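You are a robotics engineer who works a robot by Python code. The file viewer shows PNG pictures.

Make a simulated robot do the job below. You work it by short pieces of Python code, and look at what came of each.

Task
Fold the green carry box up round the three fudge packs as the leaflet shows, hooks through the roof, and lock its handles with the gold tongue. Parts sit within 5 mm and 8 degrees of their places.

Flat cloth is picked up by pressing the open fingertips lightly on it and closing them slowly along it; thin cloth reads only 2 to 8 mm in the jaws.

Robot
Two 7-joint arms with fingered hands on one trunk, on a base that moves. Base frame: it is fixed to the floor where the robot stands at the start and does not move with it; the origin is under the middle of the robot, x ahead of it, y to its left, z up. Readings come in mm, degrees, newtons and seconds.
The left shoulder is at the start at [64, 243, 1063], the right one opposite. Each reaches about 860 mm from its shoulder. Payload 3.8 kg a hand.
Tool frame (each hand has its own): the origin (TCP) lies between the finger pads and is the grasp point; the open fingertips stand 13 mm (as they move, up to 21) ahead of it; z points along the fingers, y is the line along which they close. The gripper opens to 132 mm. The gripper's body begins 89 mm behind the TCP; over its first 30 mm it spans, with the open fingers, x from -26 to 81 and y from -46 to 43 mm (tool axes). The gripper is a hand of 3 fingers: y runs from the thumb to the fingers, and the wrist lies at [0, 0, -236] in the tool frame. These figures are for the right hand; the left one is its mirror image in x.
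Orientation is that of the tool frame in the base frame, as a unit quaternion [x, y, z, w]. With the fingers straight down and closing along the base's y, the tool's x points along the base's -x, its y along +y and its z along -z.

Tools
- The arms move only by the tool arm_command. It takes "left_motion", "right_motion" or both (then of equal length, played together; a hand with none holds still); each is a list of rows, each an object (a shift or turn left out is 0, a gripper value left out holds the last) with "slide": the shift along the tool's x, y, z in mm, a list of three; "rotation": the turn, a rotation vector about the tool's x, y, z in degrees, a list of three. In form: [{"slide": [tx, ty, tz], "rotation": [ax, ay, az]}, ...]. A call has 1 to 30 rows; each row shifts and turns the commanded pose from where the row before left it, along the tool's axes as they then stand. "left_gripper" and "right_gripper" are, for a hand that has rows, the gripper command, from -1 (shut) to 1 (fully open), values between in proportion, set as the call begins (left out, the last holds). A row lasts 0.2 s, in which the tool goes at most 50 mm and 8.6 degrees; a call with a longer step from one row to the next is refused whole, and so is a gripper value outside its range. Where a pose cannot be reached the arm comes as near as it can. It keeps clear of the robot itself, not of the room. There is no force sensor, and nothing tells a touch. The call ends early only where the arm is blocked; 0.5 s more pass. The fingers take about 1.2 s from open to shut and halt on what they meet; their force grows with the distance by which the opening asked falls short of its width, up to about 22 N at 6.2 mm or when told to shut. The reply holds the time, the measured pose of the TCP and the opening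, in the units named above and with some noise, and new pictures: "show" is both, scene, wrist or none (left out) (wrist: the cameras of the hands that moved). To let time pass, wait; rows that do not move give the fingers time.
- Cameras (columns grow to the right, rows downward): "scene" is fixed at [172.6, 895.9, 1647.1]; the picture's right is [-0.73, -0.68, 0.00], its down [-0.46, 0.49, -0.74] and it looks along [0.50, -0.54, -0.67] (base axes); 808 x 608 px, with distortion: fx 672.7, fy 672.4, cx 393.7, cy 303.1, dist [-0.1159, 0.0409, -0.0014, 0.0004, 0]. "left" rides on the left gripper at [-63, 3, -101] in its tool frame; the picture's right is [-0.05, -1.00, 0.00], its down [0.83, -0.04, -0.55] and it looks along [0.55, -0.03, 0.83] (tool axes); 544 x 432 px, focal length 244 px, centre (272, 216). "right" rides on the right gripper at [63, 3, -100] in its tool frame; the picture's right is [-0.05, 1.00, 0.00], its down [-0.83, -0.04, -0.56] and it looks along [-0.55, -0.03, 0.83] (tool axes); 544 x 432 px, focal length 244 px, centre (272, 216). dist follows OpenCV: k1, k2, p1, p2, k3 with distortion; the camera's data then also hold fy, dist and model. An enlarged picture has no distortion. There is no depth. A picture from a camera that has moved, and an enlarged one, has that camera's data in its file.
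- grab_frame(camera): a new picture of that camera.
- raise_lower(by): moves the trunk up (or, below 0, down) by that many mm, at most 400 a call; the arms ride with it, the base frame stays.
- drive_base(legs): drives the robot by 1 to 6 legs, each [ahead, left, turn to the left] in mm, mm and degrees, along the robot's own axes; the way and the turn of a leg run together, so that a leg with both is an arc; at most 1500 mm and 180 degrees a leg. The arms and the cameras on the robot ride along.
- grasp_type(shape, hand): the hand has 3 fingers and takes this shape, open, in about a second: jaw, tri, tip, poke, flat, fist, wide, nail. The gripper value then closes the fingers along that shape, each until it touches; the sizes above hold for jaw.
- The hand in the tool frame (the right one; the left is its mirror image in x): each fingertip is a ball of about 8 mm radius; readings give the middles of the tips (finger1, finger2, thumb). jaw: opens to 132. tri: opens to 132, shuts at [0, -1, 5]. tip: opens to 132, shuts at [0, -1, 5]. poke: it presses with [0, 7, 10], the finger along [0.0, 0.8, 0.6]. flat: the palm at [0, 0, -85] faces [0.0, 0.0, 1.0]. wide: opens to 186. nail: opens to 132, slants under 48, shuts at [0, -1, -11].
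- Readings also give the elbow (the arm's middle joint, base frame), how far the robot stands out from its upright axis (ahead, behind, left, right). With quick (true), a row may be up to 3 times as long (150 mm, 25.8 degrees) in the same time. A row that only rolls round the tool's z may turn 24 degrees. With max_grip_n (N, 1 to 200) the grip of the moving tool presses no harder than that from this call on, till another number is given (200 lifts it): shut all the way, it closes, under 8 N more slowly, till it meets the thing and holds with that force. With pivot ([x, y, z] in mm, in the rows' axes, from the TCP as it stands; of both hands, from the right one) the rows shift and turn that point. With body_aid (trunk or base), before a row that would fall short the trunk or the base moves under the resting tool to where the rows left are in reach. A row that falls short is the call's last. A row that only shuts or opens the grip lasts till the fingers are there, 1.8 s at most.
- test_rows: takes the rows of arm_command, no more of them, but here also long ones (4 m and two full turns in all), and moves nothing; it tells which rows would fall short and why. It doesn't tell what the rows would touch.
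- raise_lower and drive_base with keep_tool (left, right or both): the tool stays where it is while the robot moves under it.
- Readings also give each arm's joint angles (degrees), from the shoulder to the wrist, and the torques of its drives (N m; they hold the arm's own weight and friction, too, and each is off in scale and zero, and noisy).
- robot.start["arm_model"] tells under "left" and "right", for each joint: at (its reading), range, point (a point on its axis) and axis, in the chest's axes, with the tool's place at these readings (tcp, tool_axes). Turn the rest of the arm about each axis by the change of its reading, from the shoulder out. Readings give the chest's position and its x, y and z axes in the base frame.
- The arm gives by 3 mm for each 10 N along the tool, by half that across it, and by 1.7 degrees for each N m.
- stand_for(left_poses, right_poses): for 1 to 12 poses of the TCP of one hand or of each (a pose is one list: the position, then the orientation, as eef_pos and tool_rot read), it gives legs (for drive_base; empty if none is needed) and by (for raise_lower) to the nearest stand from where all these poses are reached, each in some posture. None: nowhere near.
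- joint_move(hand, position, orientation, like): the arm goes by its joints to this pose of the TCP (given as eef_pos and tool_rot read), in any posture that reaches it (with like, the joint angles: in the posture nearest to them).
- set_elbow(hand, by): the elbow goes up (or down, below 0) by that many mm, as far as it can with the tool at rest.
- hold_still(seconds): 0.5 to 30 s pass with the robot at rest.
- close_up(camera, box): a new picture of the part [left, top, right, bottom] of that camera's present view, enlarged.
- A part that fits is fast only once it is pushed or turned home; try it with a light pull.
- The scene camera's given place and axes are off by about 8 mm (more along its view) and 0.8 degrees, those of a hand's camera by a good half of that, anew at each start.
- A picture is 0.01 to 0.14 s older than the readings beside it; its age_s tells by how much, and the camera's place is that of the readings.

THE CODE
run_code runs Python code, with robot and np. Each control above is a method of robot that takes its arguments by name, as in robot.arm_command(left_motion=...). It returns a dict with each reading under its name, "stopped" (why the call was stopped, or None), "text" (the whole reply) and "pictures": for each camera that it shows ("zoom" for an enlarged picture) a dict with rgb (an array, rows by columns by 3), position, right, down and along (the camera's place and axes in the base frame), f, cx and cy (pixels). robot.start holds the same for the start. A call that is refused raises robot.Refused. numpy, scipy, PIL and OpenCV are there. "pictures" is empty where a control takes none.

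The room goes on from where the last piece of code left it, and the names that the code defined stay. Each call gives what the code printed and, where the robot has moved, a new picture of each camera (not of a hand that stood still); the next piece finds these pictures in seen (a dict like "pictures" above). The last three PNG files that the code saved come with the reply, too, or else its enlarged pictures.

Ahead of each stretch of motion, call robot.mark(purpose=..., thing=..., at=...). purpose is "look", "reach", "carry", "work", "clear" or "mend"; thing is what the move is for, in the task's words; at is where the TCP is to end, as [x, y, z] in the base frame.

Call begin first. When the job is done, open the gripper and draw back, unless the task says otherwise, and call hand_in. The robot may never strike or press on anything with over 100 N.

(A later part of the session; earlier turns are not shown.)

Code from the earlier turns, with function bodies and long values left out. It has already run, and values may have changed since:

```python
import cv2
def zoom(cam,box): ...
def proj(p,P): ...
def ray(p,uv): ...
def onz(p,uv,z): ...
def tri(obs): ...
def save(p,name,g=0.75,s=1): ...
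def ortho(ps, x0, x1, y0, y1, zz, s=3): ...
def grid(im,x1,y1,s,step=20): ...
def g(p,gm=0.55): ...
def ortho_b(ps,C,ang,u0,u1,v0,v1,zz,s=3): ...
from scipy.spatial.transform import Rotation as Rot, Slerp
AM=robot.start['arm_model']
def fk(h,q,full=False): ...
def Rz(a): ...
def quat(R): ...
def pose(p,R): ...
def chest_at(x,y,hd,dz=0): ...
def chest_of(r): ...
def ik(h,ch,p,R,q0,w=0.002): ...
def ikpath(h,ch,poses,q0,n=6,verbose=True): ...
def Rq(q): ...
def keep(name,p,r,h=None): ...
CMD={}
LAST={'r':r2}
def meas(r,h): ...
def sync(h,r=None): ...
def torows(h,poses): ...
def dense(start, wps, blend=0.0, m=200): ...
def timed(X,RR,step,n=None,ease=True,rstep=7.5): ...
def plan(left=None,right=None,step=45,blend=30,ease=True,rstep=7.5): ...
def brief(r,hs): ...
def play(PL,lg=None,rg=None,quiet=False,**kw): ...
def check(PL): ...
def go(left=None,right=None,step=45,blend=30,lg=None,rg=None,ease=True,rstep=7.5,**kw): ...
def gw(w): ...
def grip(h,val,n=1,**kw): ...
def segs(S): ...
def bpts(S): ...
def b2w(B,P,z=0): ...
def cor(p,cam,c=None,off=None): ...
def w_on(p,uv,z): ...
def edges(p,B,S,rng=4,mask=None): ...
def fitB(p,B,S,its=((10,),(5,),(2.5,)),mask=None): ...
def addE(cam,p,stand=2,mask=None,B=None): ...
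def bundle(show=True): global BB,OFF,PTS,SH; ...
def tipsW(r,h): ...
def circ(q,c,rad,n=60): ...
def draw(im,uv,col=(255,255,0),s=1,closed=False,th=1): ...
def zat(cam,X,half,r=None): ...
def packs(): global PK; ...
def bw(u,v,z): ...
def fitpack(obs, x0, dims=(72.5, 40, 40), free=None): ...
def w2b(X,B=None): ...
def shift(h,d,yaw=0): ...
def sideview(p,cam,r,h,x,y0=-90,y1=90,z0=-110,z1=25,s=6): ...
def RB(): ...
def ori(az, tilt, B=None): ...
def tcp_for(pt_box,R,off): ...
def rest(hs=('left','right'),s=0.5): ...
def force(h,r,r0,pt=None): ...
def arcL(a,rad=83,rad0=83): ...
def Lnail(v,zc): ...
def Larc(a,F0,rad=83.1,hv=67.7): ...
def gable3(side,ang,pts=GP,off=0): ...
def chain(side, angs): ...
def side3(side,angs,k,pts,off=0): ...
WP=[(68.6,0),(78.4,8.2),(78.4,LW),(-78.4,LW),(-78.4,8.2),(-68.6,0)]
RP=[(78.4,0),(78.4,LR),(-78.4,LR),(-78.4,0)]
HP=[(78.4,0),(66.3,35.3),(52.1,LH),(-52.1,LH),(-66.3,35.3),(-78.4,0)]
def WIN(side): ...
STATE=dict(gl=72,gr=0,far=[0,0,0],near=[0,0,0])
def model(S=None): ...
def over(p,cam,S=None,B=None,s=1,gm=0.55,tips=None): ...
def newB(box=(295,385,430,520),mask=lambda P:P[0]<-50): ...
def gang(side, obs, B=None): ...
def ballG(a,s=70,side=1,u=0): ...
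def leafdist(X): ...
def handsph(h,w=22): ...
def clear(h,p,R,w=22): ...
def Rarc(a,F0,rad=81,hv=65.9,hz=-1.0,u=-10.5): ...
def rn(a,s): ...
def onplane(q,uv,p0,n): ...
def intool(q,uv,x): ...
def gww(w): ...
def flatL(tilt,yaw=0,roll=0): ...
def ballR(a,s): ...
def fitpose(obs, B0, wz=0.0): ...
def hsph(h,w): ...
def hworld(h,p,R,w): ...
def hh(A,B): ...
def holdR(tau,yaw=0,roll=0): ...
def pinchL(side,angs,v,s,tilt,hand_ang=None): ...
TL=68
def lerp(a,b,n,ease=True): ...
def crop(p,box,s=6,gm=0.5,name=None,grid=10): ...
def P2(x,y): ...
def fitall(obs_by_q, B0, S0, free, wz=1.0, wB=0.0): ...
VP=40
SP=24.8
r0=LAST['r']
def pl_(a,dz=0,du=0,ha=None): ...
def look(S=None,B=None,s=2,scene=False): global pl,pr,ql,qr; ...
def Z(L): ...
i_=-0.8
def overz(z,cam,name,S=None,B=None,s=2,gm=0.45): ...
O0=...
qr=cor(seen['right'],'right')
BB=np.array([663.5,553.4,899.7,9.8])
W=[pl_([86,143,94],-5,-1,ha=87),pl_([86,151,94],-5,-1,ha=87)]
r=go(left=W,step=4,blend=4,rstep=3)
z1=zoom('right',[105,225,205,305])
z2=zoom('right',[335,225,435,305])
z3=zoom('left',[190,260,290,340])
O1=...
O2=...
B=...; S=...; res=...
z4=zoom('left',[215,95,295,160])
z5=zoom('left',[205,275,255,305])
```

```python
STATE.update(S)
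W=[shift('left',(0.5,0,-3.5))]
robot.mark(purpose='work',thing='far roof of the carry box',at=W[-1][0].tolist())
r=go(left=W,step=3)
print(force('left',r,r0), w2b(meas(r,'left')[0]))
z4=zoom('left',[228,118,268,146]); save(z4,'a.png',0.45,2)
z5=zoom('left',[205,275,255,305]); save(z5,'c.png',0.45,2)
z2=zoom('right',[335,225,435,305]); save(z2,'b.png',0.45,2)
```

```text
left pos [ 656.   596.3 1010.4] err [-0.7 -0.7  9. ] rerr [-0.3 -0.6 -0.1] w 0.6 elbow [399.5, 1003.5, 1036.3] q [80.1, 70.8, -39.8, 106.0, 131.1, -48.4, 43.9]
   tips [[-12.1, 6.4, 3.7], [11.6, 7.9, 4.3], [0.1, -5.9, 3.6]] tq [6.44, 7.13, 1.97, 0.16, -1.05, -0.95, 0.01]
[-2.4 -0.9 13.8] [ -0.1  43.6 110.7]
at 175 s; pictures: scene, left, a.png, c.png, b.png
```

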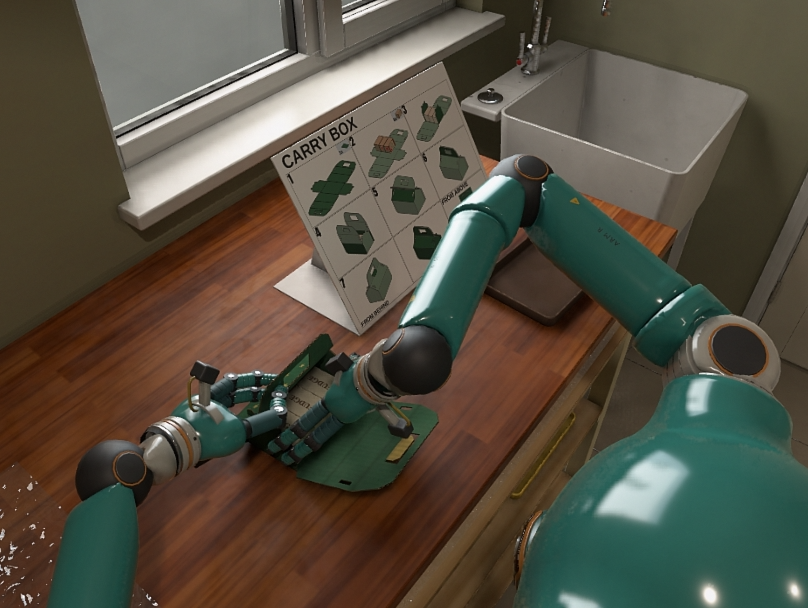

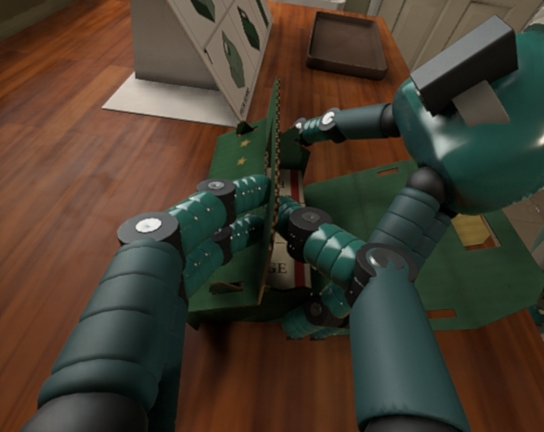

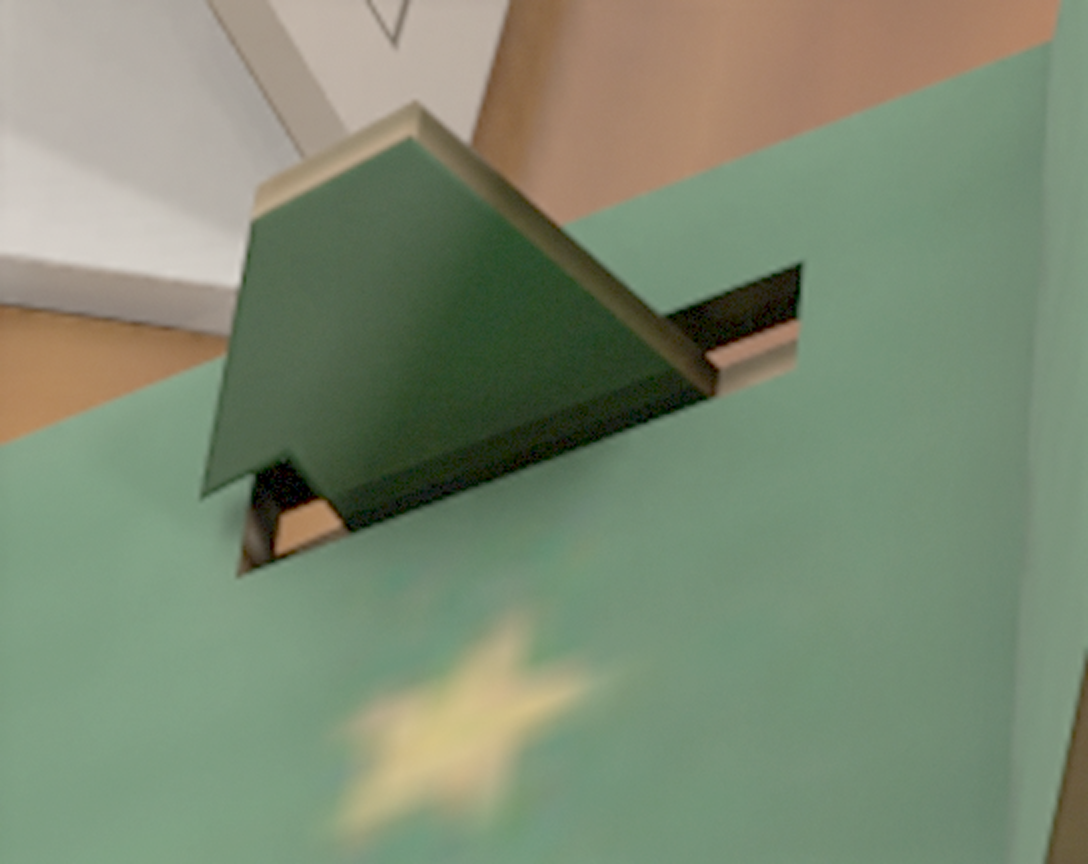

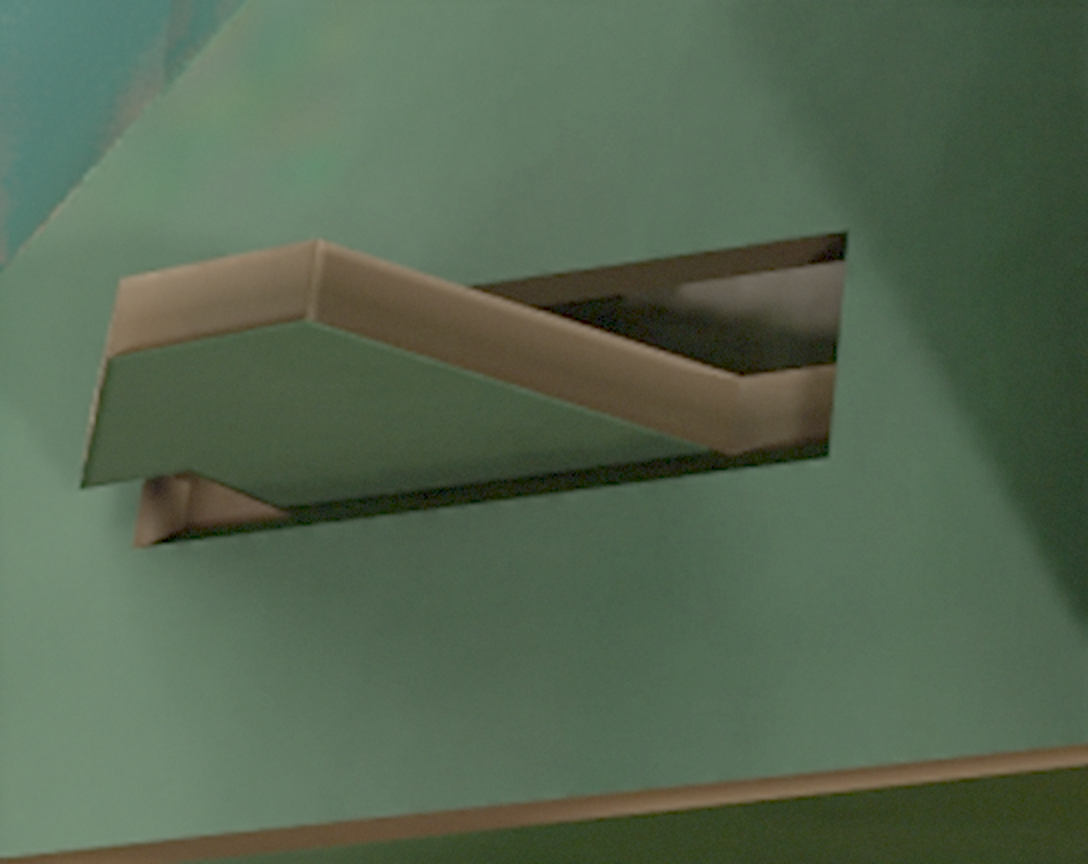

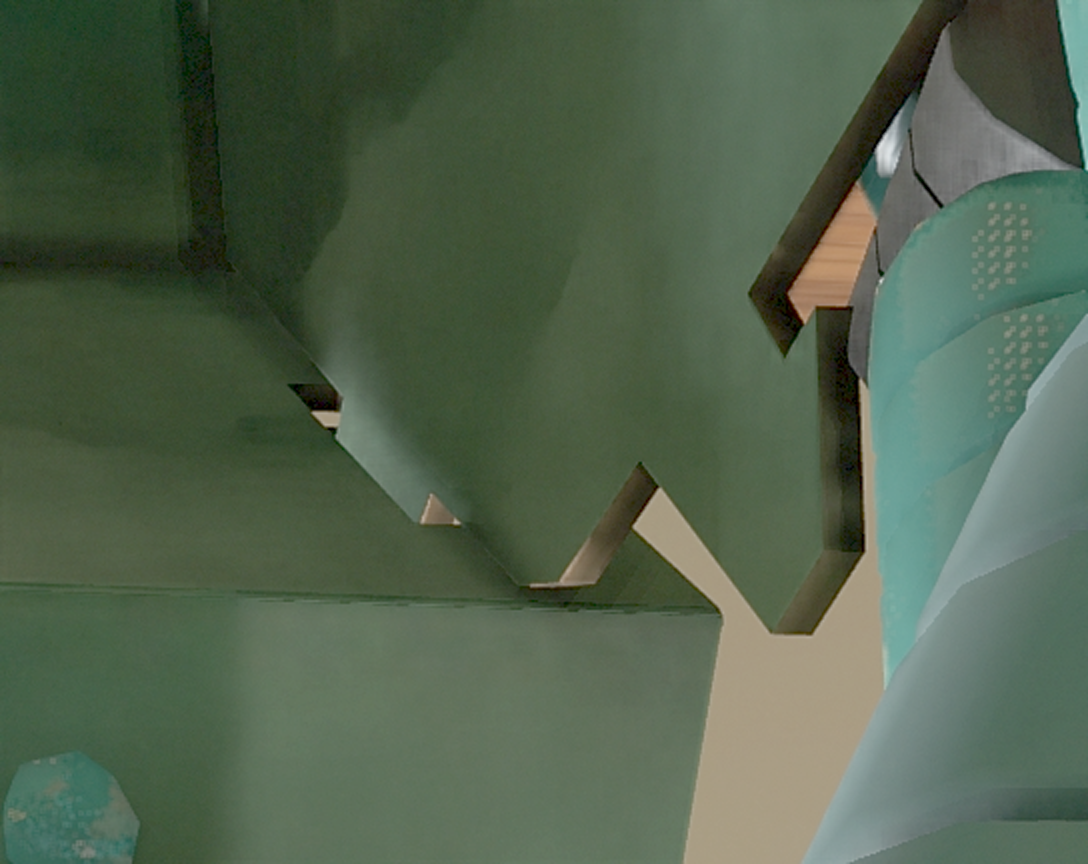

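```python
def flatR(tilt,yaw=0,roll=0):
    t=np.radians(tilt); z=np.array([0,np.sin(t),-np.cos(t)]); y=np.array([1.,0,0]); R=np.stack([np.cross(y,z),y,z],1)
    return RB()@Rz(yaw)@Rot.from_euler('y',roll,degrees=True).as_matrix()@R
def pinchR(side,angs,v,s,tilt,hand_ang=None):
    p,d=chain(side,angs)[2]; P=p+s*d; a=angs[2] if hand_ang is None else hand_ang
    R=flatR(tilt,0,side*(90-a)); return bw(side*P[0],v,P[1])-R@np.array([0,0,4.5]),R
print([j['range'] for j in robot.start['arm_model']['right']['joints']] if 'joints' in robot.start['arm_model']['right'] else robot.start['arm_model']['right'])
```

```text
{'at': [148.01, 44.08, -60.62, 86.78, 125.76, -115.16, -0.75], 'range': [[-66.0, 170.0], [-23.0, 147.0], [-147.0, 147.0], [2.0, 144.0], [-164.0, 164.0], [-115.0, 115.0], [-172.0, 172.0]], 'point': [[20.0, -173.9, 0.0], [30.8, -231.8, 36.0], [76.5, -252.0, 118.8], [177.0, -271.9, 322.1], [174.1, -193.4, 383.5], [137.6, -10.3, 461.6], [162.4, -10.3, 412.5]], 'axis': [[0.0, -0.9553, 0.2955], [0.8482, -0.1565, -0.5061], [0.4724, -0.2086, 0.8563], [-0.8566, -0.3372, 0.3905], [-0.1804, 0.9048, 0.3856], [0.8929, -0.0138, 0.4501], [0.4501, 0.0004, -0.893]], 'slides': [False, False, False, False, False, False, False], 'tcp': [244.0, -10.2, 250.5], 'tool_axes': [[-0.893, 0.0007, -0.4501], [0.0004, 1.0, 0.0006], [0.4501, 0.0004, -0.893]]}
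at 175 s; pictures: none, as the robot has not moved
```

```python
r=LAST['r']; ch=chest_of(r); q0=r['right_joint angles']
pH,RH=CMD['right']
for TR in (68,60):
    print('tilt',TR)
    back=(pH+RH@[0,0,-70],RH)
    pre=pinchR(-1,[30]*3,-110,28,TR,38); 
    poses=[back,pre,pinchR(-1,[30]*3,-42,28,TR,38),pinchR(-1,[55]*3,-42,28,TR,55),pinchR(-1,[80,80,70],-42,28,TR,65),pinchR(-1,[90,110,66],-42,28,TR,60),pinchR(-1,[86,150,60],-42,28,TR,50)]
    ikpath('right',ch,poses,q0)
    print([clear('right',*p,w) for p,w in zip(poses,(150,50,50,2,2,2,2))])
    print([round((hworld('right',*p,w)[:,2]-hworld('right',*p,w)[:,3]).min()-898) for p,w in zip(poses,(150,50,50,2,2,2,2))])
ikpath('left',ch,[pinchL(1,[90,149,a],VP,SP,TL,a-8) for a in (90,70,55)],r['left_joint angles'])
```

```text
tilt 68
right [ 592.9  544.  1006.2] q [133.  45. -74. 128.  73. -97.  11.] err 0.0 max 0.0 elbow [ 551.  242. 1206.]
right [520.9 412.9 969.3] q [ 14.  90.   5. 138. 151. -26. -36.] err 0.0 max 0.1 elbow [ 305.  -49. 1051.]
right [509.3 479.9 969.3] q [ 34.  52.  -0. 143.  94. -52.  15.] err 5.0 max 5.0 elbow [347.  40. 861.]
right [ 549.7  486.9 1014. ] q [ 51.  56.  -3. 134. 101. -59.  36.] err 0.0 max 0.5 elbow [422.  53. 907.]
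right [ 600.   495.6 1035.9] q [ 63.  55.  -8. 121. 106. -64.  40.] err 0.0 max 0.0 elbow [468.  78. 933.]
right [ 634.1  501.5 1033.7] q [ 66.  52. -10. 115. 105. -65.  32.] err 0.0 max 0.0 elbow [478.  93. 930.]
right [ 653.3  504.8 1009.8] q [ 62.  49. -10. 113. 101. -62.  19.] err 0.0 max 0.0 elbow [468.  99. 907.]
[np.float64(163.8), np.float64(190.7), np.float64(212.8), np.float64(192.8), np.float64(158.7), np.float64(130.9), np.float64(105.6)]
[87, 27, 27, 90, 120, 114, 83]
tilt 60
right [ 592.9  544.  1006.2] q [133.  45. -74. 128.  73. -97.  11.] err 0.0 max 0.0 elbow [ 551.  242. 1206.]
right [520.4 413.1 969.7] q [ -6. 101.  21. 143. 163. -13. -45.] err 1.1 max 7.2 elbow [ 304.  -44. 1121.]
right [508.8 480.1 969.7] q [ 37.  51.  -0. 143.  89. -57.  21.] err 24.6 max 24.6 elbow [363.  47. 863.]
right [ 549.3  487.1 1014.4] q [ 56.  53.  -2. 138.  91. -67.  48.] err 0.0 max 19.1 elbow [441.  67. 909.]
right [ 599.7  495.8 1036.4] q [ 67.  52.  -7. 123.  98. -73.  50.] err 0.0 max 0.0 elbow [483.  93. 938.]
right [ 633.8  501.7 1034.2] q [ 69.  50.  -8. 118.  95. -72.  42.] err 0.0 max 0.0 elbow [490. 105. 935.]
right [ 652.9  505.  1010.2] q [ 64.  48.  -9. 118.  90. -67.  30.] err 0.0 max 0.0 elbow [475. 105. 910.]
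[np.float64(163.8), np.float64(193.3), np.float64(219.5), np.float64(198.1), np.float64(164.6), np.float64(143.3), np.float64(121.1)]
[87, 31, 31, 95, 122, 119, 87]
left [ 655.7  596.9 1011.6] q [ 82.  70. -41. 104. 133. -51.  47.] err 0.0 max 0.0 elbow [ 404. 1000. 1037.]
left [ 664.7  598.4 1010. ] q [ 85.  66. -44.  94. 141. -60.  57.] err 0.0 max 0.0 elbow [ 424.  984. 1032.]
left [ 670.7  599.5 1006.7] q [ 86.  63. -46.  87. 147. -65.  64.] err 0.0 max 0.0 elbow [ 436.  971. 1026.]
at 175 s; pictures: none, as the robot has not moved
```

```python
qs=cor(seen['scene'],'scene')
for uv in [(398,606),(520,445),(674,232)]: print(onz(qs,np.array(uv,float),898))
def family(h,ch,p,R,n=40,seed=0):
    rg=np.array(AM[h]['range']); rng=np.random.default_rng(seed); out=[]
    for i in range(n):
        q,e,el=ik(h,ch,p,R,np.array([80,70,-40,115,120,-50,40])+rng.normal(0,45,7))
        if e<0.5: out.append((el[2],q,el))
    out.sort(key=lambda t:t[0]); return out
for TR in (68,75):
  for a,ha in (([30]*3,38),([55]*3,55),([86,150,60],50)):
    F=family('right',ch,*pinchR(-1,a,-46,28,TR,ha),n=25); print(TR,a,len(F))
    for f in F[::max(1,len(F)//6)]+F[-1:]: print('   ',np.round(f[1]),np.round(f[2]))
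```

```text
[392.6 656.  898. ]
[421.5 382.8 898. ]
[ 485.  -213.6  898. ]
68 [30, 30, 30] 0
68 [55, 55, 55] 25
    [  56.   17.   17.  134.   86. -101.   38.] [433. 230. 808.]
    [ 51.  43.   4. 134.  96. -72.  38.] [425.  99. 860.]
    [ 53.  71. -12. 134. 111. -43.  29.] [414.   9. 978.]
    [ 57.  78. -19. 134. 117. -36.  24.] [ 411.   -3. 1015.]
    [ 67.  88. -34. 135. 132. -26.  11.] [ 407.  -10. 1074.]
    [ 83.  94. -54. 136. 148. -21.  -4.] [ 405.   -8. 1115.]
    [ 132.   96. -111.  136.    8.   18.  135.] [ 405.    8. 1183.]
    [ 132.   96. -111.  136.    8.   18.  135.] [ 405.    8. 1183.]
68 [86, 150, 60] 25
    [ 63.  16.  16. 113.  80. -97.  19.] [466. 251. 832.]
    [ 61.  40.  -2. 113.  95. -72.  21.] [466. 136. 874.]
    [ 65.  61. -20. 113. 111. -50.  15.] [465.  61. 957.]
    [ 68.  66. -26. 114. 117. -44.  11.] [465.  48. 984.]
    [ 72.  71. -34. 114. 124. -39.   7.] [ 465.   39. 1011.]
    [ 81.  77. -48. 114. 137. -32.  -3.] [ 464.   31. 1055.]
    [121.  83. -99. 115.   7.  25. 132.] [ 465.   45. 1164.]
    [121.  83. -99. 115.   7.  25. 132.] [ 465.   45. 1164.]
75 [30, 30, 30] 24
    [ 39.   9.  19. 139.  89. -96.   9.] [336. 239. 758.]
    [ 34.  34.   7. 139.  97. -69.   7.] [333. 111. 798.]
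    [ 33.  60.  -5. 139. 110. -42.  -1.] [346.  13. 896.]
    [ 36.  72. -13. 139. 121. -30. -10.] [356. -14. 956.]
    [ 39.  78. -19. 139. 131. -25. -19.] [363. -21. 988.]
    [ 47.  87. -31. 140. 154. -18. -41.] [ 374.  -26. 1039.]
    [ 82.  96. -74. 141.  24.  18.  89.] [ 393.  -15. 1112.]
75 [55, 55, 55] 25
    [ 52.  20.  16. 131.  93. -93.  32.] [418. 208. 802.]
    [ 49.  38.   6. 130. 101. -73.  30.] [413. 117. 838.]
    [ 49.  63.  -9. 130. 116. -47.  20.] [409.  25. 934.]
    [ 52.  72. -16. 131. 125. -39.  13.] [409.   5. 979.]
    [ 58.  81. -26. 131. 139. -31.   1.] [ 409.   -7. 1028.]
    [ 74.  90. -48. 132. 162. -25. -21.] [ 410.   -8. 1089.]
    [108.  95. -88. 133.   9.  24. 131.] [ 413.    2. 1147.]
    [108.  95. -88. 133.   9.  24. 131.] [ 413.    2. 1147.]
75 [86, 150, 60] 25
    [ 63.  15.  17. 109.  86. -96.  14.] [461. 253. 828.]
    [ 60.  35.   2. 108.  99. -75.  13.] [462. 156. 857.]
    [ 63.  56. -17. 109. 118. -54.   5.] [464.  75. 931.]
    [ 65.  62. -24. 109. 125. -48.   1.] [465.  58. 960.]
    [ 73.  71. -39. 109. 141. -39. -11.] [ 467.   40. 1013.]
    [ 78.  74. -46. 110. 149. -37. -17.] [ 468.   36. 1036.]
    [107.  81. -85. 110.   5.  32. 131.] [ 472.   42. 1126.]
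    [107.  81. -85. 110.   5.  32. 131.] [ 472.   42. 1126.]
at 175 s; pictures: none, as the robot has not moved
```

```python
from matplotlib.path import Path as MPath
def polydist(X,P):
    # X: n x 3, P: planar polygon m x 3
    o=P.mean(0); _,_,Vt=np.linalg.svd(P-o); n=Vt[2]; E=Vt[:2]
    x2=(X-o)@E.T; p2=(P-o)@E.T; ins=MPath(p2).contains_points(x2); d=np.full(len(X),1e9)
    for a,b in zip(P,np.roll(P,-1,0)):
        t=np.clip((X-a)@(b-a)/((b-a)@(b-a)),0,1); d=np.minimum(d,np.linalg.norm(X-a-t[:,None]*(b-a),axis=1))
    return np.where(ins,abs((X-o)@n),d)
def panels(S):
    D={'gl':gable3(1,S['gl']),'gr':gable3(-1,S['gr'])}
    for sd,k in ((1,'far'),(-1,'near')):
        D[k+'W']=side3(sd,S[k],0,WP);D[k+'R']=side3(sd,S[k],1,RP);D[k+'H']=side3(sd,S[k],2,HP)
    return D
def hclear(h,p,R,w,S,keys=None):
    A=hworld(h,p,R,w); X=w2b(A[:,:3]); out={}
    for k,P in panels(S).items():
        if keys and k not in keys: continue
        d=polydist(X,P)-A[:,3]-0.8; out[k]=(round(float(d.min()),1),int(d.argmin()))
    return out
for fa,na in ((55,55),(60,60),(65,60),(70,65)):
    S=dict(gl=89,gr=89,far=[90,148,fa],near=[87,150,na])
    print(fa,na,'L',hclear('left',*pinchL(1,S['far'],VP,SP,TL,fa-6),2,S,['gl','farR','nearH','nearR']),'R',hclear('right',*pinchR(-1,S['near'],-46,30,72,na-6),2,S,['gr','farR','farH','nearR']))
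```

```text
Traceback (most recent call last):
  File "code113", line 1, in <module>
    from matplotlib.path import Path as MPath
ModuleNotFoundError: No module named 'matplotlib'
at 175 s; pictures: none, as the robot has not moved
```

```python
def polydist(X,P):
    o=P.mean(0); _,_,Vt=np.linalg.svd(P-o); n=Vt[2]; E=Vt[:2]
    x2=(X-o)@E.T; p2=((P-o)@E.T).astype(np.float32); ins=np.array([cv2.pointPolygonTest(p2,(float(a),float(b)),False)>=0 for a,b in x2]); d=np.full(len(X),1e9)
    for a,b in zip(P,np.roll(P,-1,0)):
        t=np.clip((X-a)@(b-a)/((b-a)@(b-a)),0,1); d=np.minimum(d,np.linalg.norm(X-a-t[:,None]*(b-a),axis=1))
    return np.where(ins,abs((X-o)@n),d)
def panels(S):
    D={'gl':gable3(1,S['gl']),'gr':gable3(-1,S['gr'])}
    for sd,k in ((1,'far'),(-1,'near')):
        D[k+'W']=side3(sd,S[k],0,WP);D[k+'R']=side3(sd,S[k],1,RP);D[k+'H']=side3(sd,S[k],2,HP)
    return D
def hclear(h,p,R,w,S,keys=None):
    A=hworld(h,p,R,w); X=w2b(A[:,:3]); out={}
    for k,P in panels(S).items():
        if keys and k not in keys: continue
        d=polydist(X,P)-A[:,3]-0.8; out[k]=(round(float(d.min()),1),int(d.argmin()))
    return out
for fa,na in ((50,50),(55,55),(60,60),(65,60),(70,65)):
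    S=dict(gl=89,gr=89,far=[90,148,fa],near=[87,150,na])
    print(fa,na,'L',hclear('left',*pinchL(1,S['far'],VP,SP,TL,fa-6),2,S,['gl','farR','nearH','nearR']),'R',hclear('right',*pinchR(-1,S['near'],-46,30,72,na-6),2,S,['gr','farR','farH','nearR']))
print(np.round(hsph('right',2)[[0,4,5,9,10,14,30,34,35,39,40,44]],1))
```

```text
50 50 L {'gl': (-0.4, 8), 'farR': (1.8, 9), 'nearR': (8.6, 14), 'nearH': (8.6, 14)} R {'gr': (10.0, 39), 'farR': (12.2, 29), 'farH': (9.2, 29), 'nearR': (13.1, 29)}
55 55 L {'gl': (0.3, 8), 'farR': (3.4, 14), 'nearR': (8.7, 14), 'nearH': (8.7, 14)} R {'gr': (11.5, 39), 'farR': (12.0, 29), 'farH': (5.3, 24), 'nearR': (13.1, 29)}
60 60 L {'gl': (1.3, 8), 'farR': (4.1, 14), 'nearR': (8.7, 14), 'nearH': (8.7, 38)} R {'gr': (13.2, 39), 'farR': (11.8, 29), 'farH': (-0.5, 24), 'nearR': (13.1, 29)}
65 60 L {'gl': (2.8, 8), 'farR': (4.7, 14), 'nearR': (8.7, 14), 'nearH': (5.2, 38)} R {'gr': (13.2, 39), 'farR': (11.8, 29), 'farH': (-3.5, 24), 'nearR': (13.1, 29)}
70 65 L {'gl': (4.6, 8), 'farR': (5.1, 14), 'nearR': (8.7, 14), 'nearH': (-1.9, 38)} R {'gr': (14.8, 39), 'farR': (11.6, 29), 'farH': (-9.6, 24), 'nearR': (13.1, 29)}
[[ 12.   30.  -92.   11.5]
 [ 12.   41.4 -37.3  10.5]
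 [ 12.   41.4 -37.3  10.5]
 [ 12.   25.8  -8.2   9.5]
 [ 12.   25.8  -8.2   9.5]
 [ 12.    9.    5.    8. ]
 [  0.  -33.  -92.   13. ]
 [  0.  -42.4 -38.2  13. ]
 [  0.  -42.4 -38.2  13. ]
 [  0.  -22.8 -11.1  10.5]
 [  0.  -22.8 -11.1  10.5]
 [  0.  -10.    4.    8.5]]
at 175 s; pictures: none, as the robot has not moved
```

```python
TR=74; VR=-46; SR=30
HNG=np.array([0.0,85.6]); SL=24.3
def holdL(a,lag=8,dz=-7,du=-1):
    R=flatL(TL,0,90-(a-lag)); P=HNG+SL*np.array([np.cos(np.radians(a)),np.sin(np.radians(a))])
    return bw(P[0]+du,VP,P[1]+dz)-R@np.array([0,0,4.5]),R
WL=[shift('left',(-3,0,1)),holdL(76,8),holdL(57,9)]
print([w2b(w[0]) for w in WL])
def slerpR(A,B,t): return Slerp([0,1],Rot.from_matrix([A,B]))(t).as_matrix()
pre=pinchR(-1,[30]*3,-118,SR,TR,36)
WR=[(pH+RH@[0,0,-55],RH),(bw(-105,-70,150),slerpR(RH,pre[1],0.45)),(bw(-150,-135,112),slerpR(RH,pre[1],0.88)),pre]
PL=plan(WL,WR,step=40,blend=30)
S=dict(gl=89,gr=89,far=[90,148,94],near=[30]*3)
q=np.array(q0,float); cp,cR=ch
for i,(p,R) in enumerate(PL['right']):
    w=max(60,160-i*0) if i<8 else 60
    c=hclear('right',p,R,w,S); k=min(c,key=lambda k:c[k][0]); q,e,el=ik('right',ch,p,R,q,0.02)
    print(i,np.round(w2b(p)),k,c[k],'hh',hh(hworld('left',*PL['left'][i],2),hworld('right',p,R,w))[0],'q',np.round(q),round(e,1),np.round(el))
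check(PL)
```

```text
[array([ -2.3,  44.2, 102.7]), array([  5.5,  44.2, 103.7]), array([ 13.4,  44.2, 100.2])]
0 [-38.   2.  67.] gr (9.7, 44) hh 3.9 q [128.  45. -79. 125.  66. -93.   9.] 0.0 [ 560.  240. 1179.]
1 [-62.  -1.  96.] gl (35.6, 29) hh 6.6 q [131.  47. -74. 128.  72. -94.  10.] 0.0 [ 553.  230. 1196.]
2 [-70. -12. 106.] gr (48.4, 44) hh 6.5 q [129.  53. -70. 130.  76. -90.  11.] 0.0 [ 547.  198. 1193.]
3 [-76. -22. 114.] farH (59.4, 29) hh 18.7 q [126.  58. -66. 131.  80. -86.  11.] 0.0 [ 539.  166. 1187.]
4 [-83. -33. 122.] farH (65.2, 29) hh 36.1 q [124.  64. -63. 132.  84. -81.  10.] 0.0 [ 527.  135. 1181.]
5 [-89. -43. 130.] nearR (68.8, 44) hh 55.4 q [121.  69. -59. 133.  89. -76.   9.] 0.0 [ 512.  105. 1174.]
6 [-95. -54. 138.] nearR (69.4, 44) hh 75.4 q [117.  75. -56. 133.  94. -71.   7.] 0.0 [ 494.   78. 1168.]
7 [-101.  -64.  145.] nearR (70.3, 44) hh 95.9 q [114.  81. -53. 133. 100. -66.   5.] 0.0 [ 473.   53. 1163.]
8 [-108.  -74.  147.] nearR (63.2, 44) hh 118.9 q [109.  86. -51. 133. 106. -60.   2.] 0.0 [ 450.   30. 1157.]
9 [-115.  -84.  142.] nearR (56.2, 44) hh 130.6 q [104.  92. -49. 134. 112. -52.  -2.] 0.0 [ 423.   10. 1153.]
10 [-122.  -94.  136.] nearH (51.2, 44) hh 142.4 q [ 98.  97. -49. 135. 121. -45.  -9.] 0.0 [ 396.   -6. 1153.]
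11 [-128. -104.  130.] nearH (49.1, 44) hh 154.2 q [ 92. 103. -49. 135. 132. -39. -19.] 0.0 [ 370.  -17. 1156.]
12 [-135. -114.  124.] nearH (49.9, 44) hh 166.3 q [ 87. 107. -51. 135. 147. -34. -34.] 0.0 [ 347.  -23. 1163.]
13 [-142. -124.  119.] nearH (53.3, 44) hh 178.9 q [ 91. 111. -63. 135. 163. -33. -50.] 0.1 [ 331.  -26. 1169.]
14 [-149. -132.  111.] nearH (56.6, 44) hh 190.2 q [ 166.  115. -146.  134.  163.  -34.  -55.] 2.1 [ 317.  -33. 1150.]
15 [-157. -129.   93.] nearH (52.4, 44) hh 193.5 q [ 162.  119. -146.  138.  163.  -32.  -55.] 16.0 [ 298.  -40. 1131.]
16 [-163. -124.   77.] nearH (52.0, 44) hh 194.8 q [ 158.  121. -146.  140.  163.  -30.  -55.] 28.2 [ 287.  -42. 1123.]
17 [-166. -122.   70.] nearR (49.4, 29) hh 195.8 q [ 157.  122. -146.  141.  163.  -29.  -55.] 33.8 [ 282.  -43. 1120.]
18 rows: every row is in reach
left fingertips at the last pose, as now bent (base frame): [[681.0, 593.0, 1004.0], [666.0, 599.0, 986.0], [664.0, 595.0, 1004.0]]
right fingertips at the last pose, as now bent (base frame): [[557.0, 414.0, 1042.0], [577.0, 411.0, 1028.0], [473.0, 396.0, 903.0]]
at 175 s; pictures: scene
```

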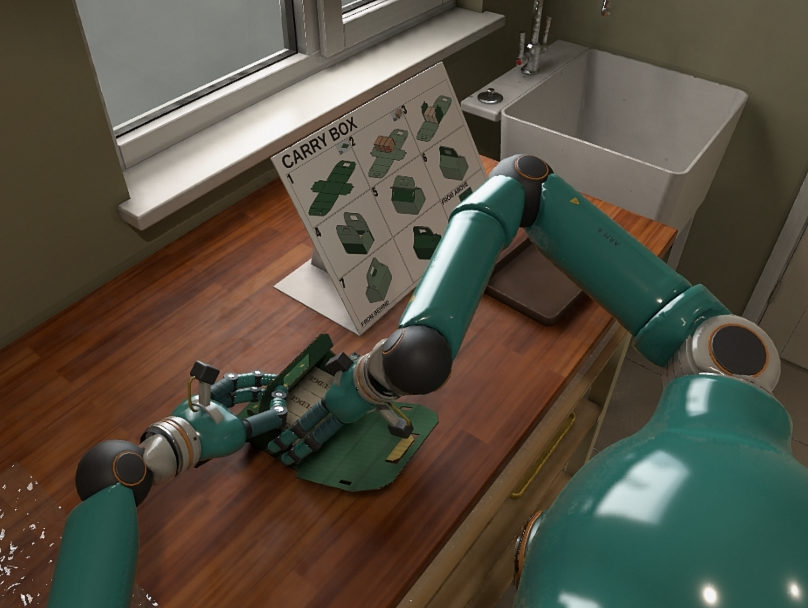

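```python
PLl=plan(left=WL,step=3.5,blend=3,rstep=6)['left']; n=len(PLl)
PLr=plan(right=[(pH+RH@[0,0,-58],RH)],step=20)['right']; print(n,len(PLr))
PL={'left':PLl+[PLl[-1]]*2,'right':[CMD['right']]*(n+2-len(PLr))+PLr}
print([hh(hworld('left',*a,2),hworld('right',*b,146))[0] for a,b in zip(PL['left'],PL['right'])])
robot.mark(purpose='work',thing='far roof and handle of the carry box',at=WL[-1][0].tolist())
r=play(PL)
print(force('left',r,r0), w2b(meas(r,'left')[0]))
STATE.update(gl=89,gr=89,far=[90,148,57]); look()
```

```text
9 3
[np.float64(3.7), np.float64(6.8), np.float64(12.5), np.float64(18.3), np.float64(23.7), np.float64(28.7), np.float64(33.4), np.float64(36.8), np.float64(40.5), np.float64(42.4), np.float64(44.1)]
left pos [ 669.7  598.9 1004.7] err [ 0.6 -0.3  4.8] rerr [-0.3 -0.3  0.3] w 0.7 elbow [433.4, 972.0, 1013.9] q [84.5, 62.7, -42.9, 87.9, 145.0, -65.2, 65.0]
   tips [[-12.1, 6.4, 3.7], [12.3, 6.9, 3.2], [0.1, -5.9, 3.6]] tq [11.32, 6.81, 4.0, 2.62, -0.18, -0.83, -0.01]
right pos [599.9 544.  995.2] err [-0.7 -1.2 -1.8] rerr [ 0.3 -0.   0. ] w 146.1 elbow [553.1, 240.0, 1198.1] q [132.9, 46.0, -75.6, 127.9, 71.9, -95.2, 10.7]
   tips [[12.3, 81.0, 0.4], [-12.5, 80.2, 1.2], [-0.6, -81.2, 0.3]] tq [12.42, 3.19, 5.59, -2.42, -0.32, -0.14, -0.01]
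[ 3.8 -1.3  7.1] [ 13.9  43.8 105. ]
at 177 s; pictures: scene, right, left, r.png, l.png
```

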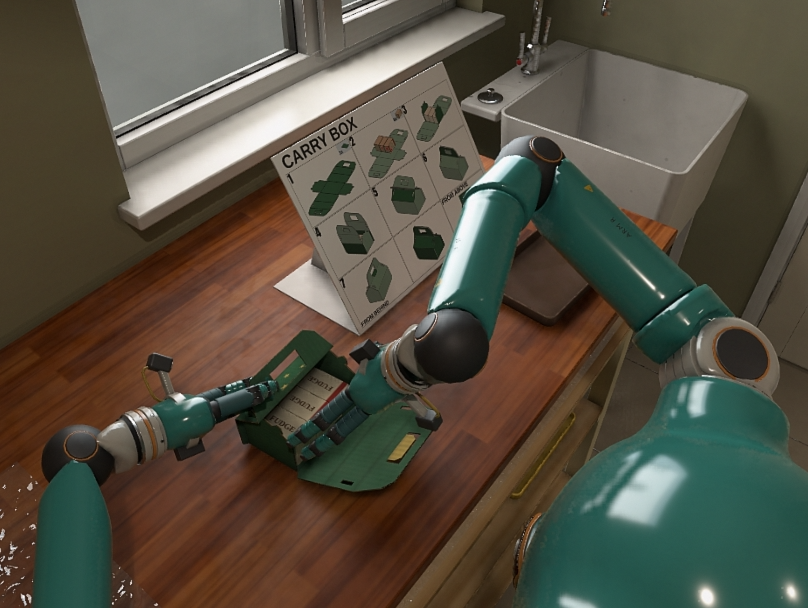

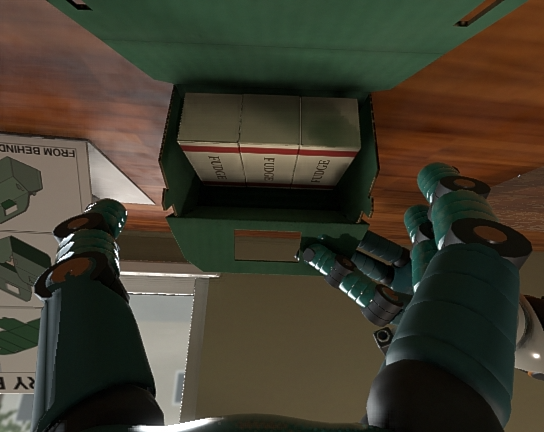

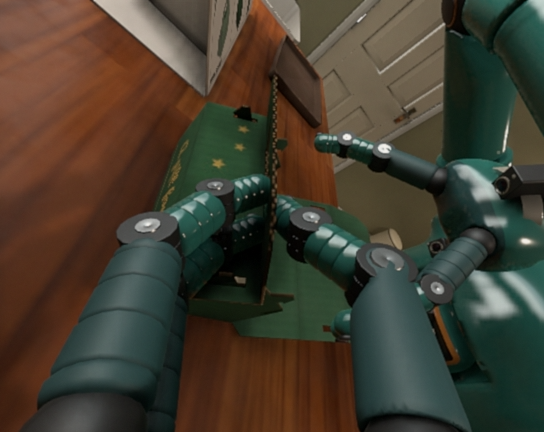

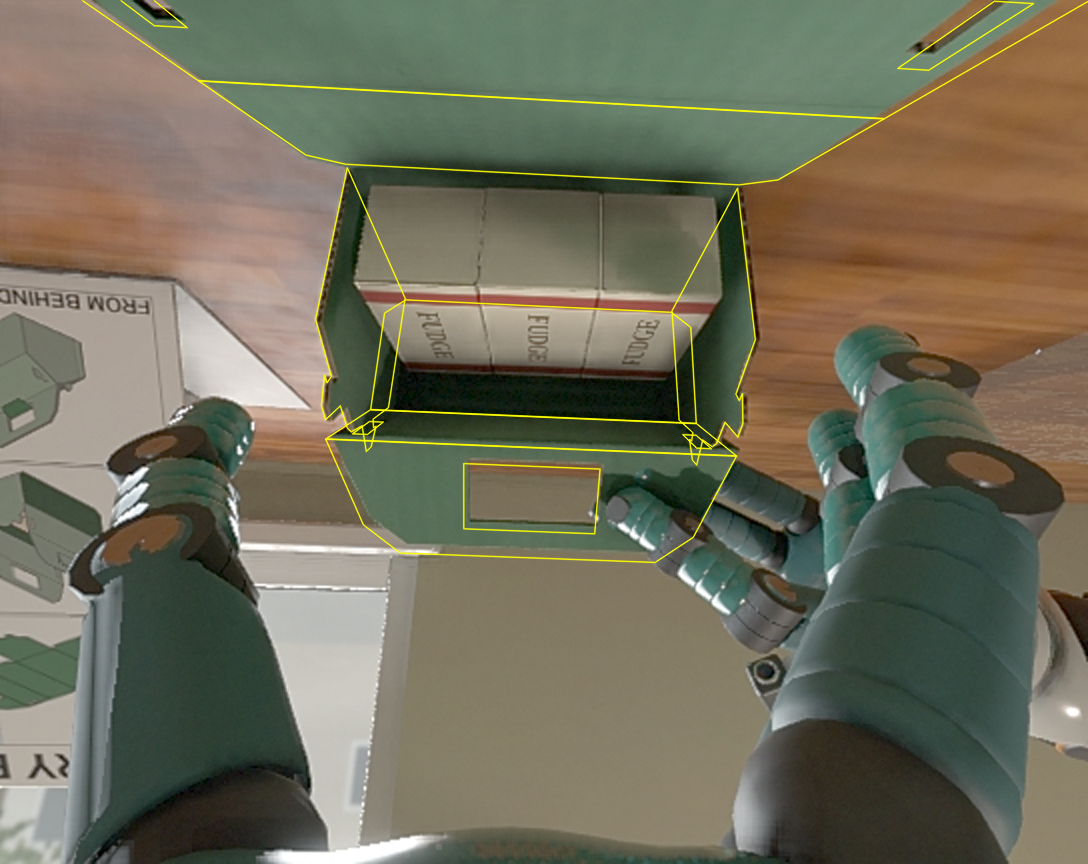

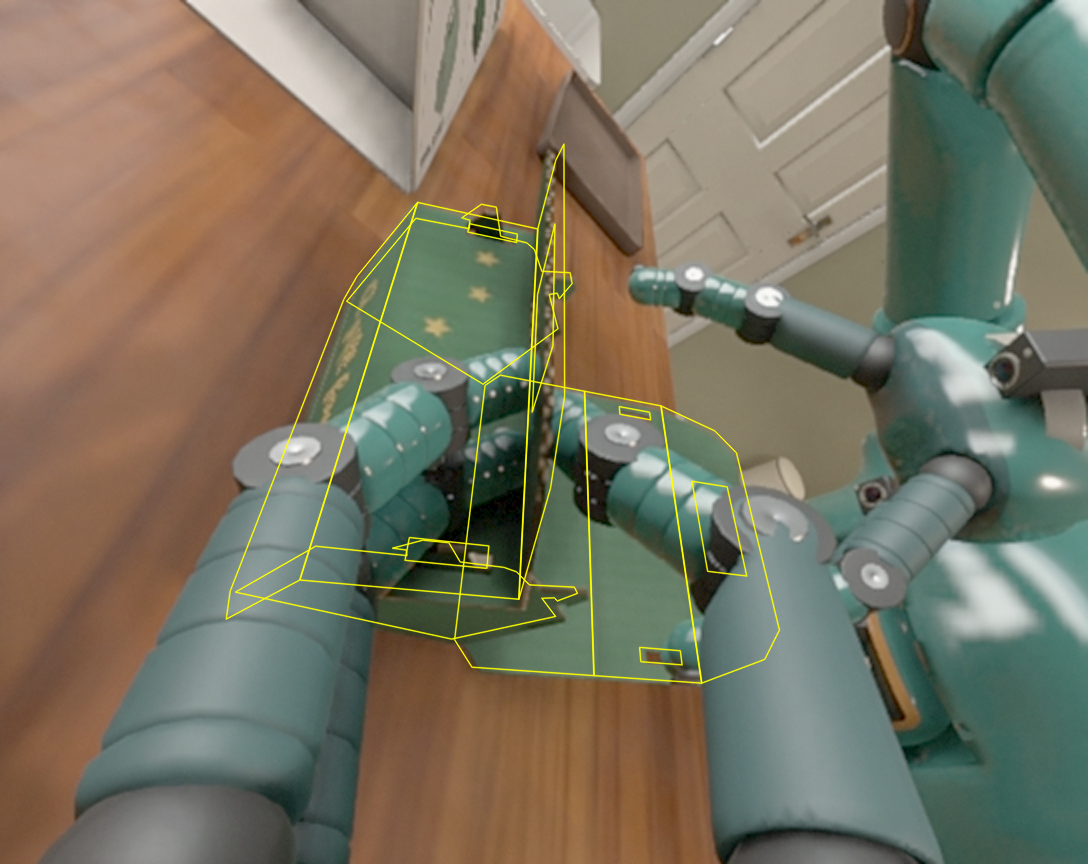

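```python
z1=zoom('right',[145,70,275,235]); z2=zoom('right',[265,70,395,235]); z3=zoom('left',[215,92,275,135])
save(z1,'a.png',0.45,2); save(z2,'b.png',0.45,2); save(z3,'c.png',0.45,2)
```

```text
at 177 s; pictures: a.png, b.png, c.png
```

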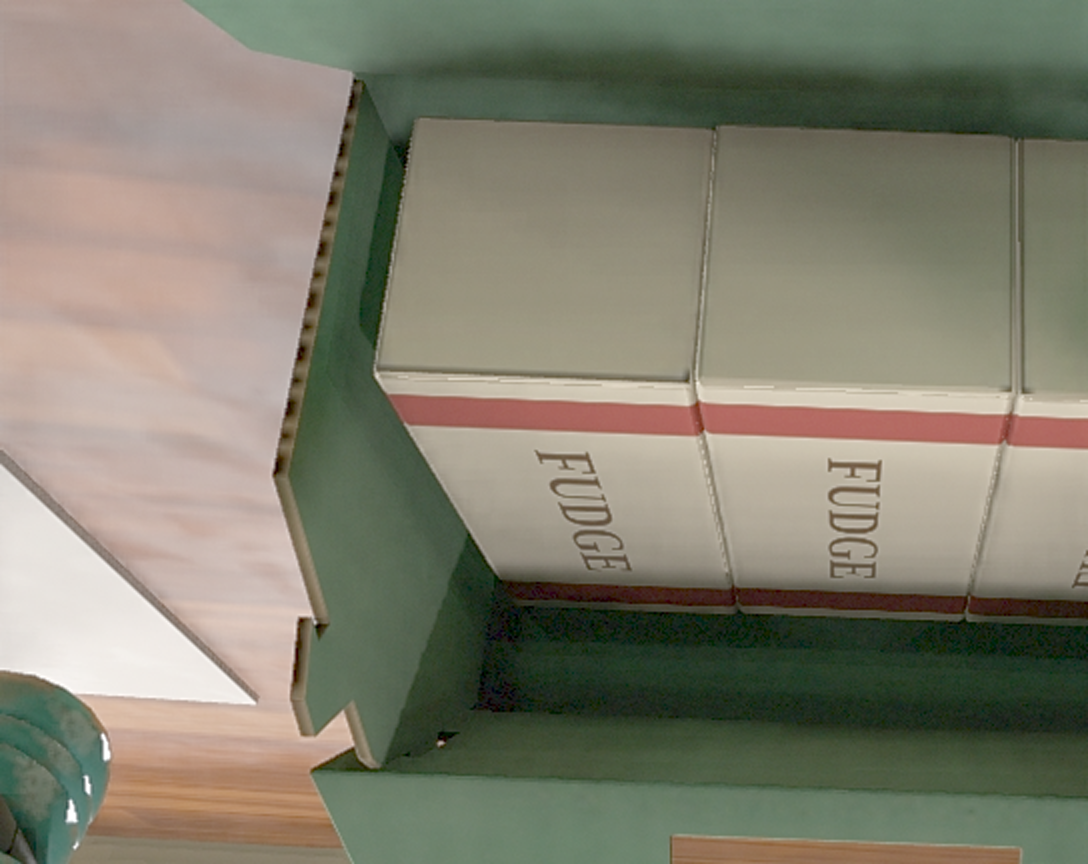

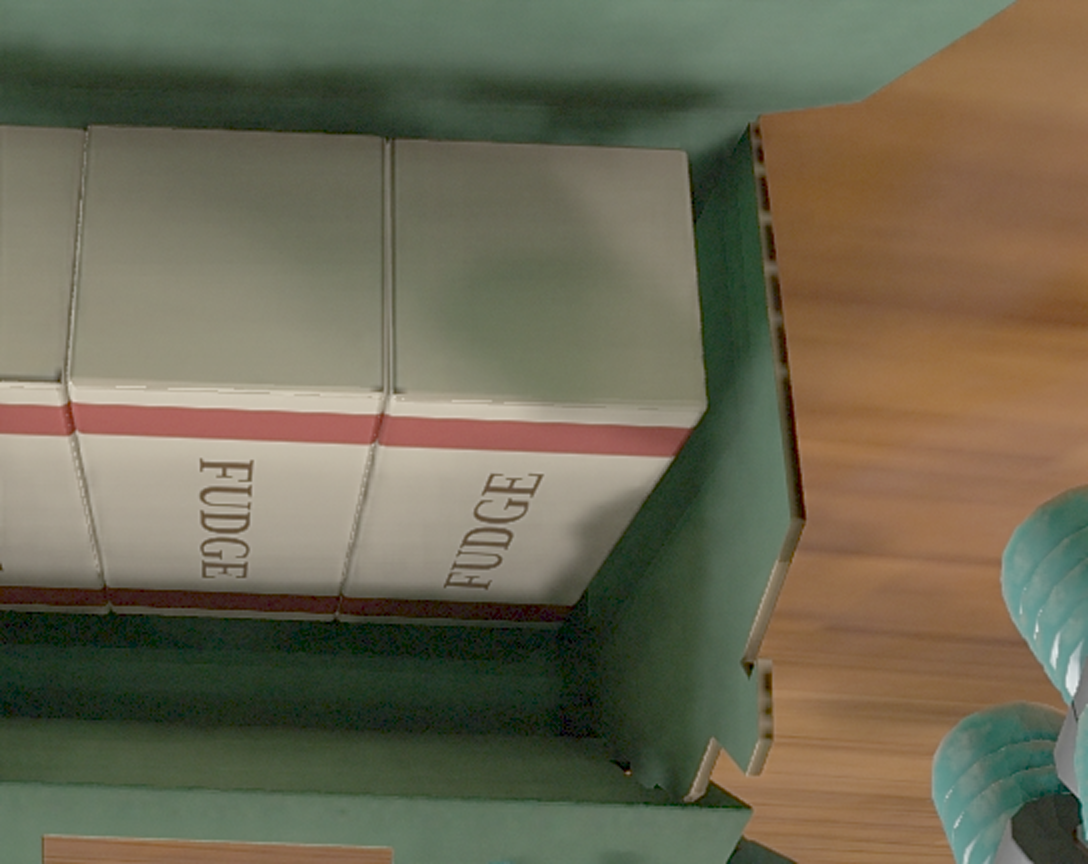

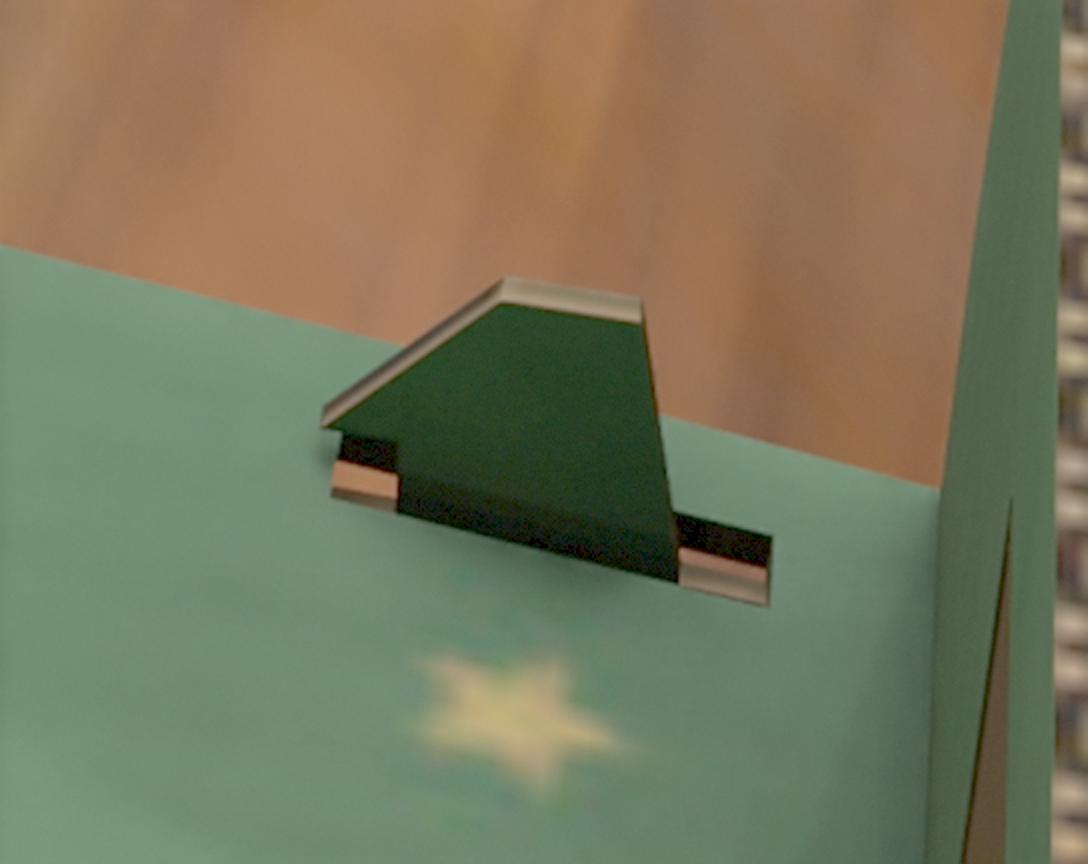

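```python
O1=Z([(('near',0,(-68.6,0),0),(354,72)),(('near',0,(-78.4,8.2),-.8),(248,48)),(('gr',(-41.4,59.3),-.8),(288,474)),(('gr',(-41.4,59.3),.8),(274,474)),(('gr',(-23.4,71),-.8),(329,624)),(('gr',(-28.4,72.7),.8),(298,618)),(('gr',(-26.4,82.7),.8),(291,698)),(('gr',(-21.5,86),-.8),(315,736)),(('gr',(-12,77.6),-.8),(355,701)),(('gr',(-2.2,83.1),-.8),(376,767)),(('far',1,(-78.4,50.6),-.8),(311,771)),(('far',2,(-26.3,7.6),-.8),(671,835)),(('far',2,(26.3,7.6),-.8),(1021,848))])
O2=Z([(('near',0,(68.6,0),0),(760,116)),(('near',0,(78.4,8.2),-.8),(860,100)),(('gl',(-41.4,59.3),-.8),(792,519)),(('gl',(-41.4,59.3),.8),(805,519)),(('gl',(-23.4,71),-.8),(742,662)),(('gl',(-28.4,72.7),.8),(772,660)),(('gl',(-26.4,82.7),.8),(773,738)),(('gl',(-21.5,86),-.8),(747,775)),(('gl',(-12,77.6),-.8),(711,738)),(('gl',(-2.2,83.1),-.8),(686,799)),(('far',1,(78.4,50.6),-.8),(752,809))])
O0=Z([(('near',1,(65.6,22.1),-.8),(907,52)),(('near',1,(71.5,22.1),-.8),(937,53)),(('near',1,(-65.6,22.1),-.8),(183,19)),(('far',2,(-52.1,47.4),-.8),(406,543)),(('far',2,(-26.3,35.4),-.8),(469,522))])
B,S,res=fitall([(cor(z1,'right'),O1),(cor(z2,'right'),O2),(qr,O0)],BB,STATE,[('far',0),('far',1),('far',2),('gl',),('gr',),('near','all')],wz=0.5); print(B,S,res,(B[:3]-BB[:3])@RB())
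print('hook v',gable3(1,S['gl'],[(26.4,82.7)]),gable3(-1,S['gr'],[(26.4,82.7)]))
for q_,nm,uv,z in [(z1,'nr top',P2(375,373),41),(z2,'nl top',P2(707,410),41),(z1,'nr bot',P2(415,119),0),(z2,'nl bot',P2(686,151),0),(z1,'fr top',P2(515,605),41),(z2,'fl top',P2(565,620),41),(z1,'seam1',P2(694,383),41),(z2,'seam2',P2(388,395),41),(z1,'seam1 far',P2(736,612),41),(z2,'seam2 far',P2(338,619),41)]:
    print(nm,w2b(onz(cor(q_,'right'),uv,B[2]+z),B))
```

```text
[662.6 554.5 900.5  10.5] {'gl': np.float64(89.65891670880929), 'gr': np.float64(89.71405006743731), 'far': [np.float64(87.23399460751149), np.float64(151.1845277061864), np.float64(51.711691926185054)], 'near': [np.float64(28.13940095165312), np.float64(28.13940095165312), np.float64(28.13940095165312)]} [-0.2 -0.7  0.1  0.2 -0.1  0.1 -0.  -0.   0.1 -0.   0.2  0.3  0.2  0.3  0.2  0.2 -0.2 -0.1 -0.5 -1.2 -0.1 -0.5 -0.5  0.2  0.1  0.2  0.  -0.8  0.4
  0.3 -0.   0.1 -0.   0.2 -0.1  0.3 -0.3  0.4 -0.3  0.6 -0.3  0.4  0.3  0.1  0.7 -0.5 -0.1 -0.1 -0.5 -0.2  0.  -0.   0.3  0.1  0.7  0.4 -0.1 -0.2] [-0.7  1.3  0.8]
hook v [[26.4 69.1 81.9]] [[ 26.4 -69.   81.9]]
nr top [-36.5 -61.8  41. ]
nl top [-37.   60.8  41. ]
nr bot [-35.2 -62.7   0. ]
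nl bot [-36.3  61.    0. ]
fr top [ 36.4 -62.   41. ]
fl top [31.1 60.4 41. ]
seam1 [-37.2 -21.2  41. ]
seam2 [-37.4  19.9  41. ]
seam1 far [ 35.6 -21.7  41. ]
seam2 far [34.7 20.1 41. ]
at 177 s; pictures: none, as the robot has not moved
```

```python
BB=np.array([662.8,554.0,899.7,10.2]); STATE.update(S); STATE['near']=[28.5]*3; STATE['far']=[87.5,150,51]
pre=pinchR(-1,[28.5]*3,-112,SR,TR,35)
WR=[(bw(-105,-70,135),slerpR(RH,pre[1],0.45)),(bw(-146,-128,108),slerpR(RH,pre[1],0.86))]
PL=plan(right=WR,step=40,blend=30)
print([min(v[0] for v in hclear('right',p,R,max(52,146-i*25),STATE).values()) for i,(p,R) in enumerate(PL['right'])])
check(PL)
robot.mark(purpose='reach',thing='near handle of the carry box',at=pinchR(-1,[28.5]*3,VR,SR,TR,35)[0].tolist())
r=play(PL,rg=gww(52),max_grip_n=200)
print(r['left_eef_pos'],r['chest position'])
```

```text
[34.5, 36.2, 43.0, 50.6, 59.8, 58.7, 57.4, 51.6, 46.3, 43.8, 44.1, 47.1, 50.5, 52.2]
14 rows: every row is in reach
right fingertips at the last pose, as now bent (base frame): [[565.0, 428.0, 1081.0], [586.0, 424.0, 1071.0], [507.0, 377.0, 938.0]]
right pos [ 541.9  399.8 1006.4] err [ 0.1 -2.4 -1.3] rerr [ 0.  -0.1 -0.1] w 51.2 elbow [340.0, -28.3, 982.1] q [31.3, 75.4, 11.4, 132.4, 125.7, -52.4, -14.1]
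   tips [[11.4, 34.3, 5.0], [-11.6, 33.2, 4.9], [0.1, -34.7, 3.9]] tq [5.4, 9.45, 5.3, -0.03, 0.44, 0.87, 0.11]
[671.2, 599.0, 1004.8] [184.6, 503.7, 1075.2]
at 182 s; pictures: scene, right
```

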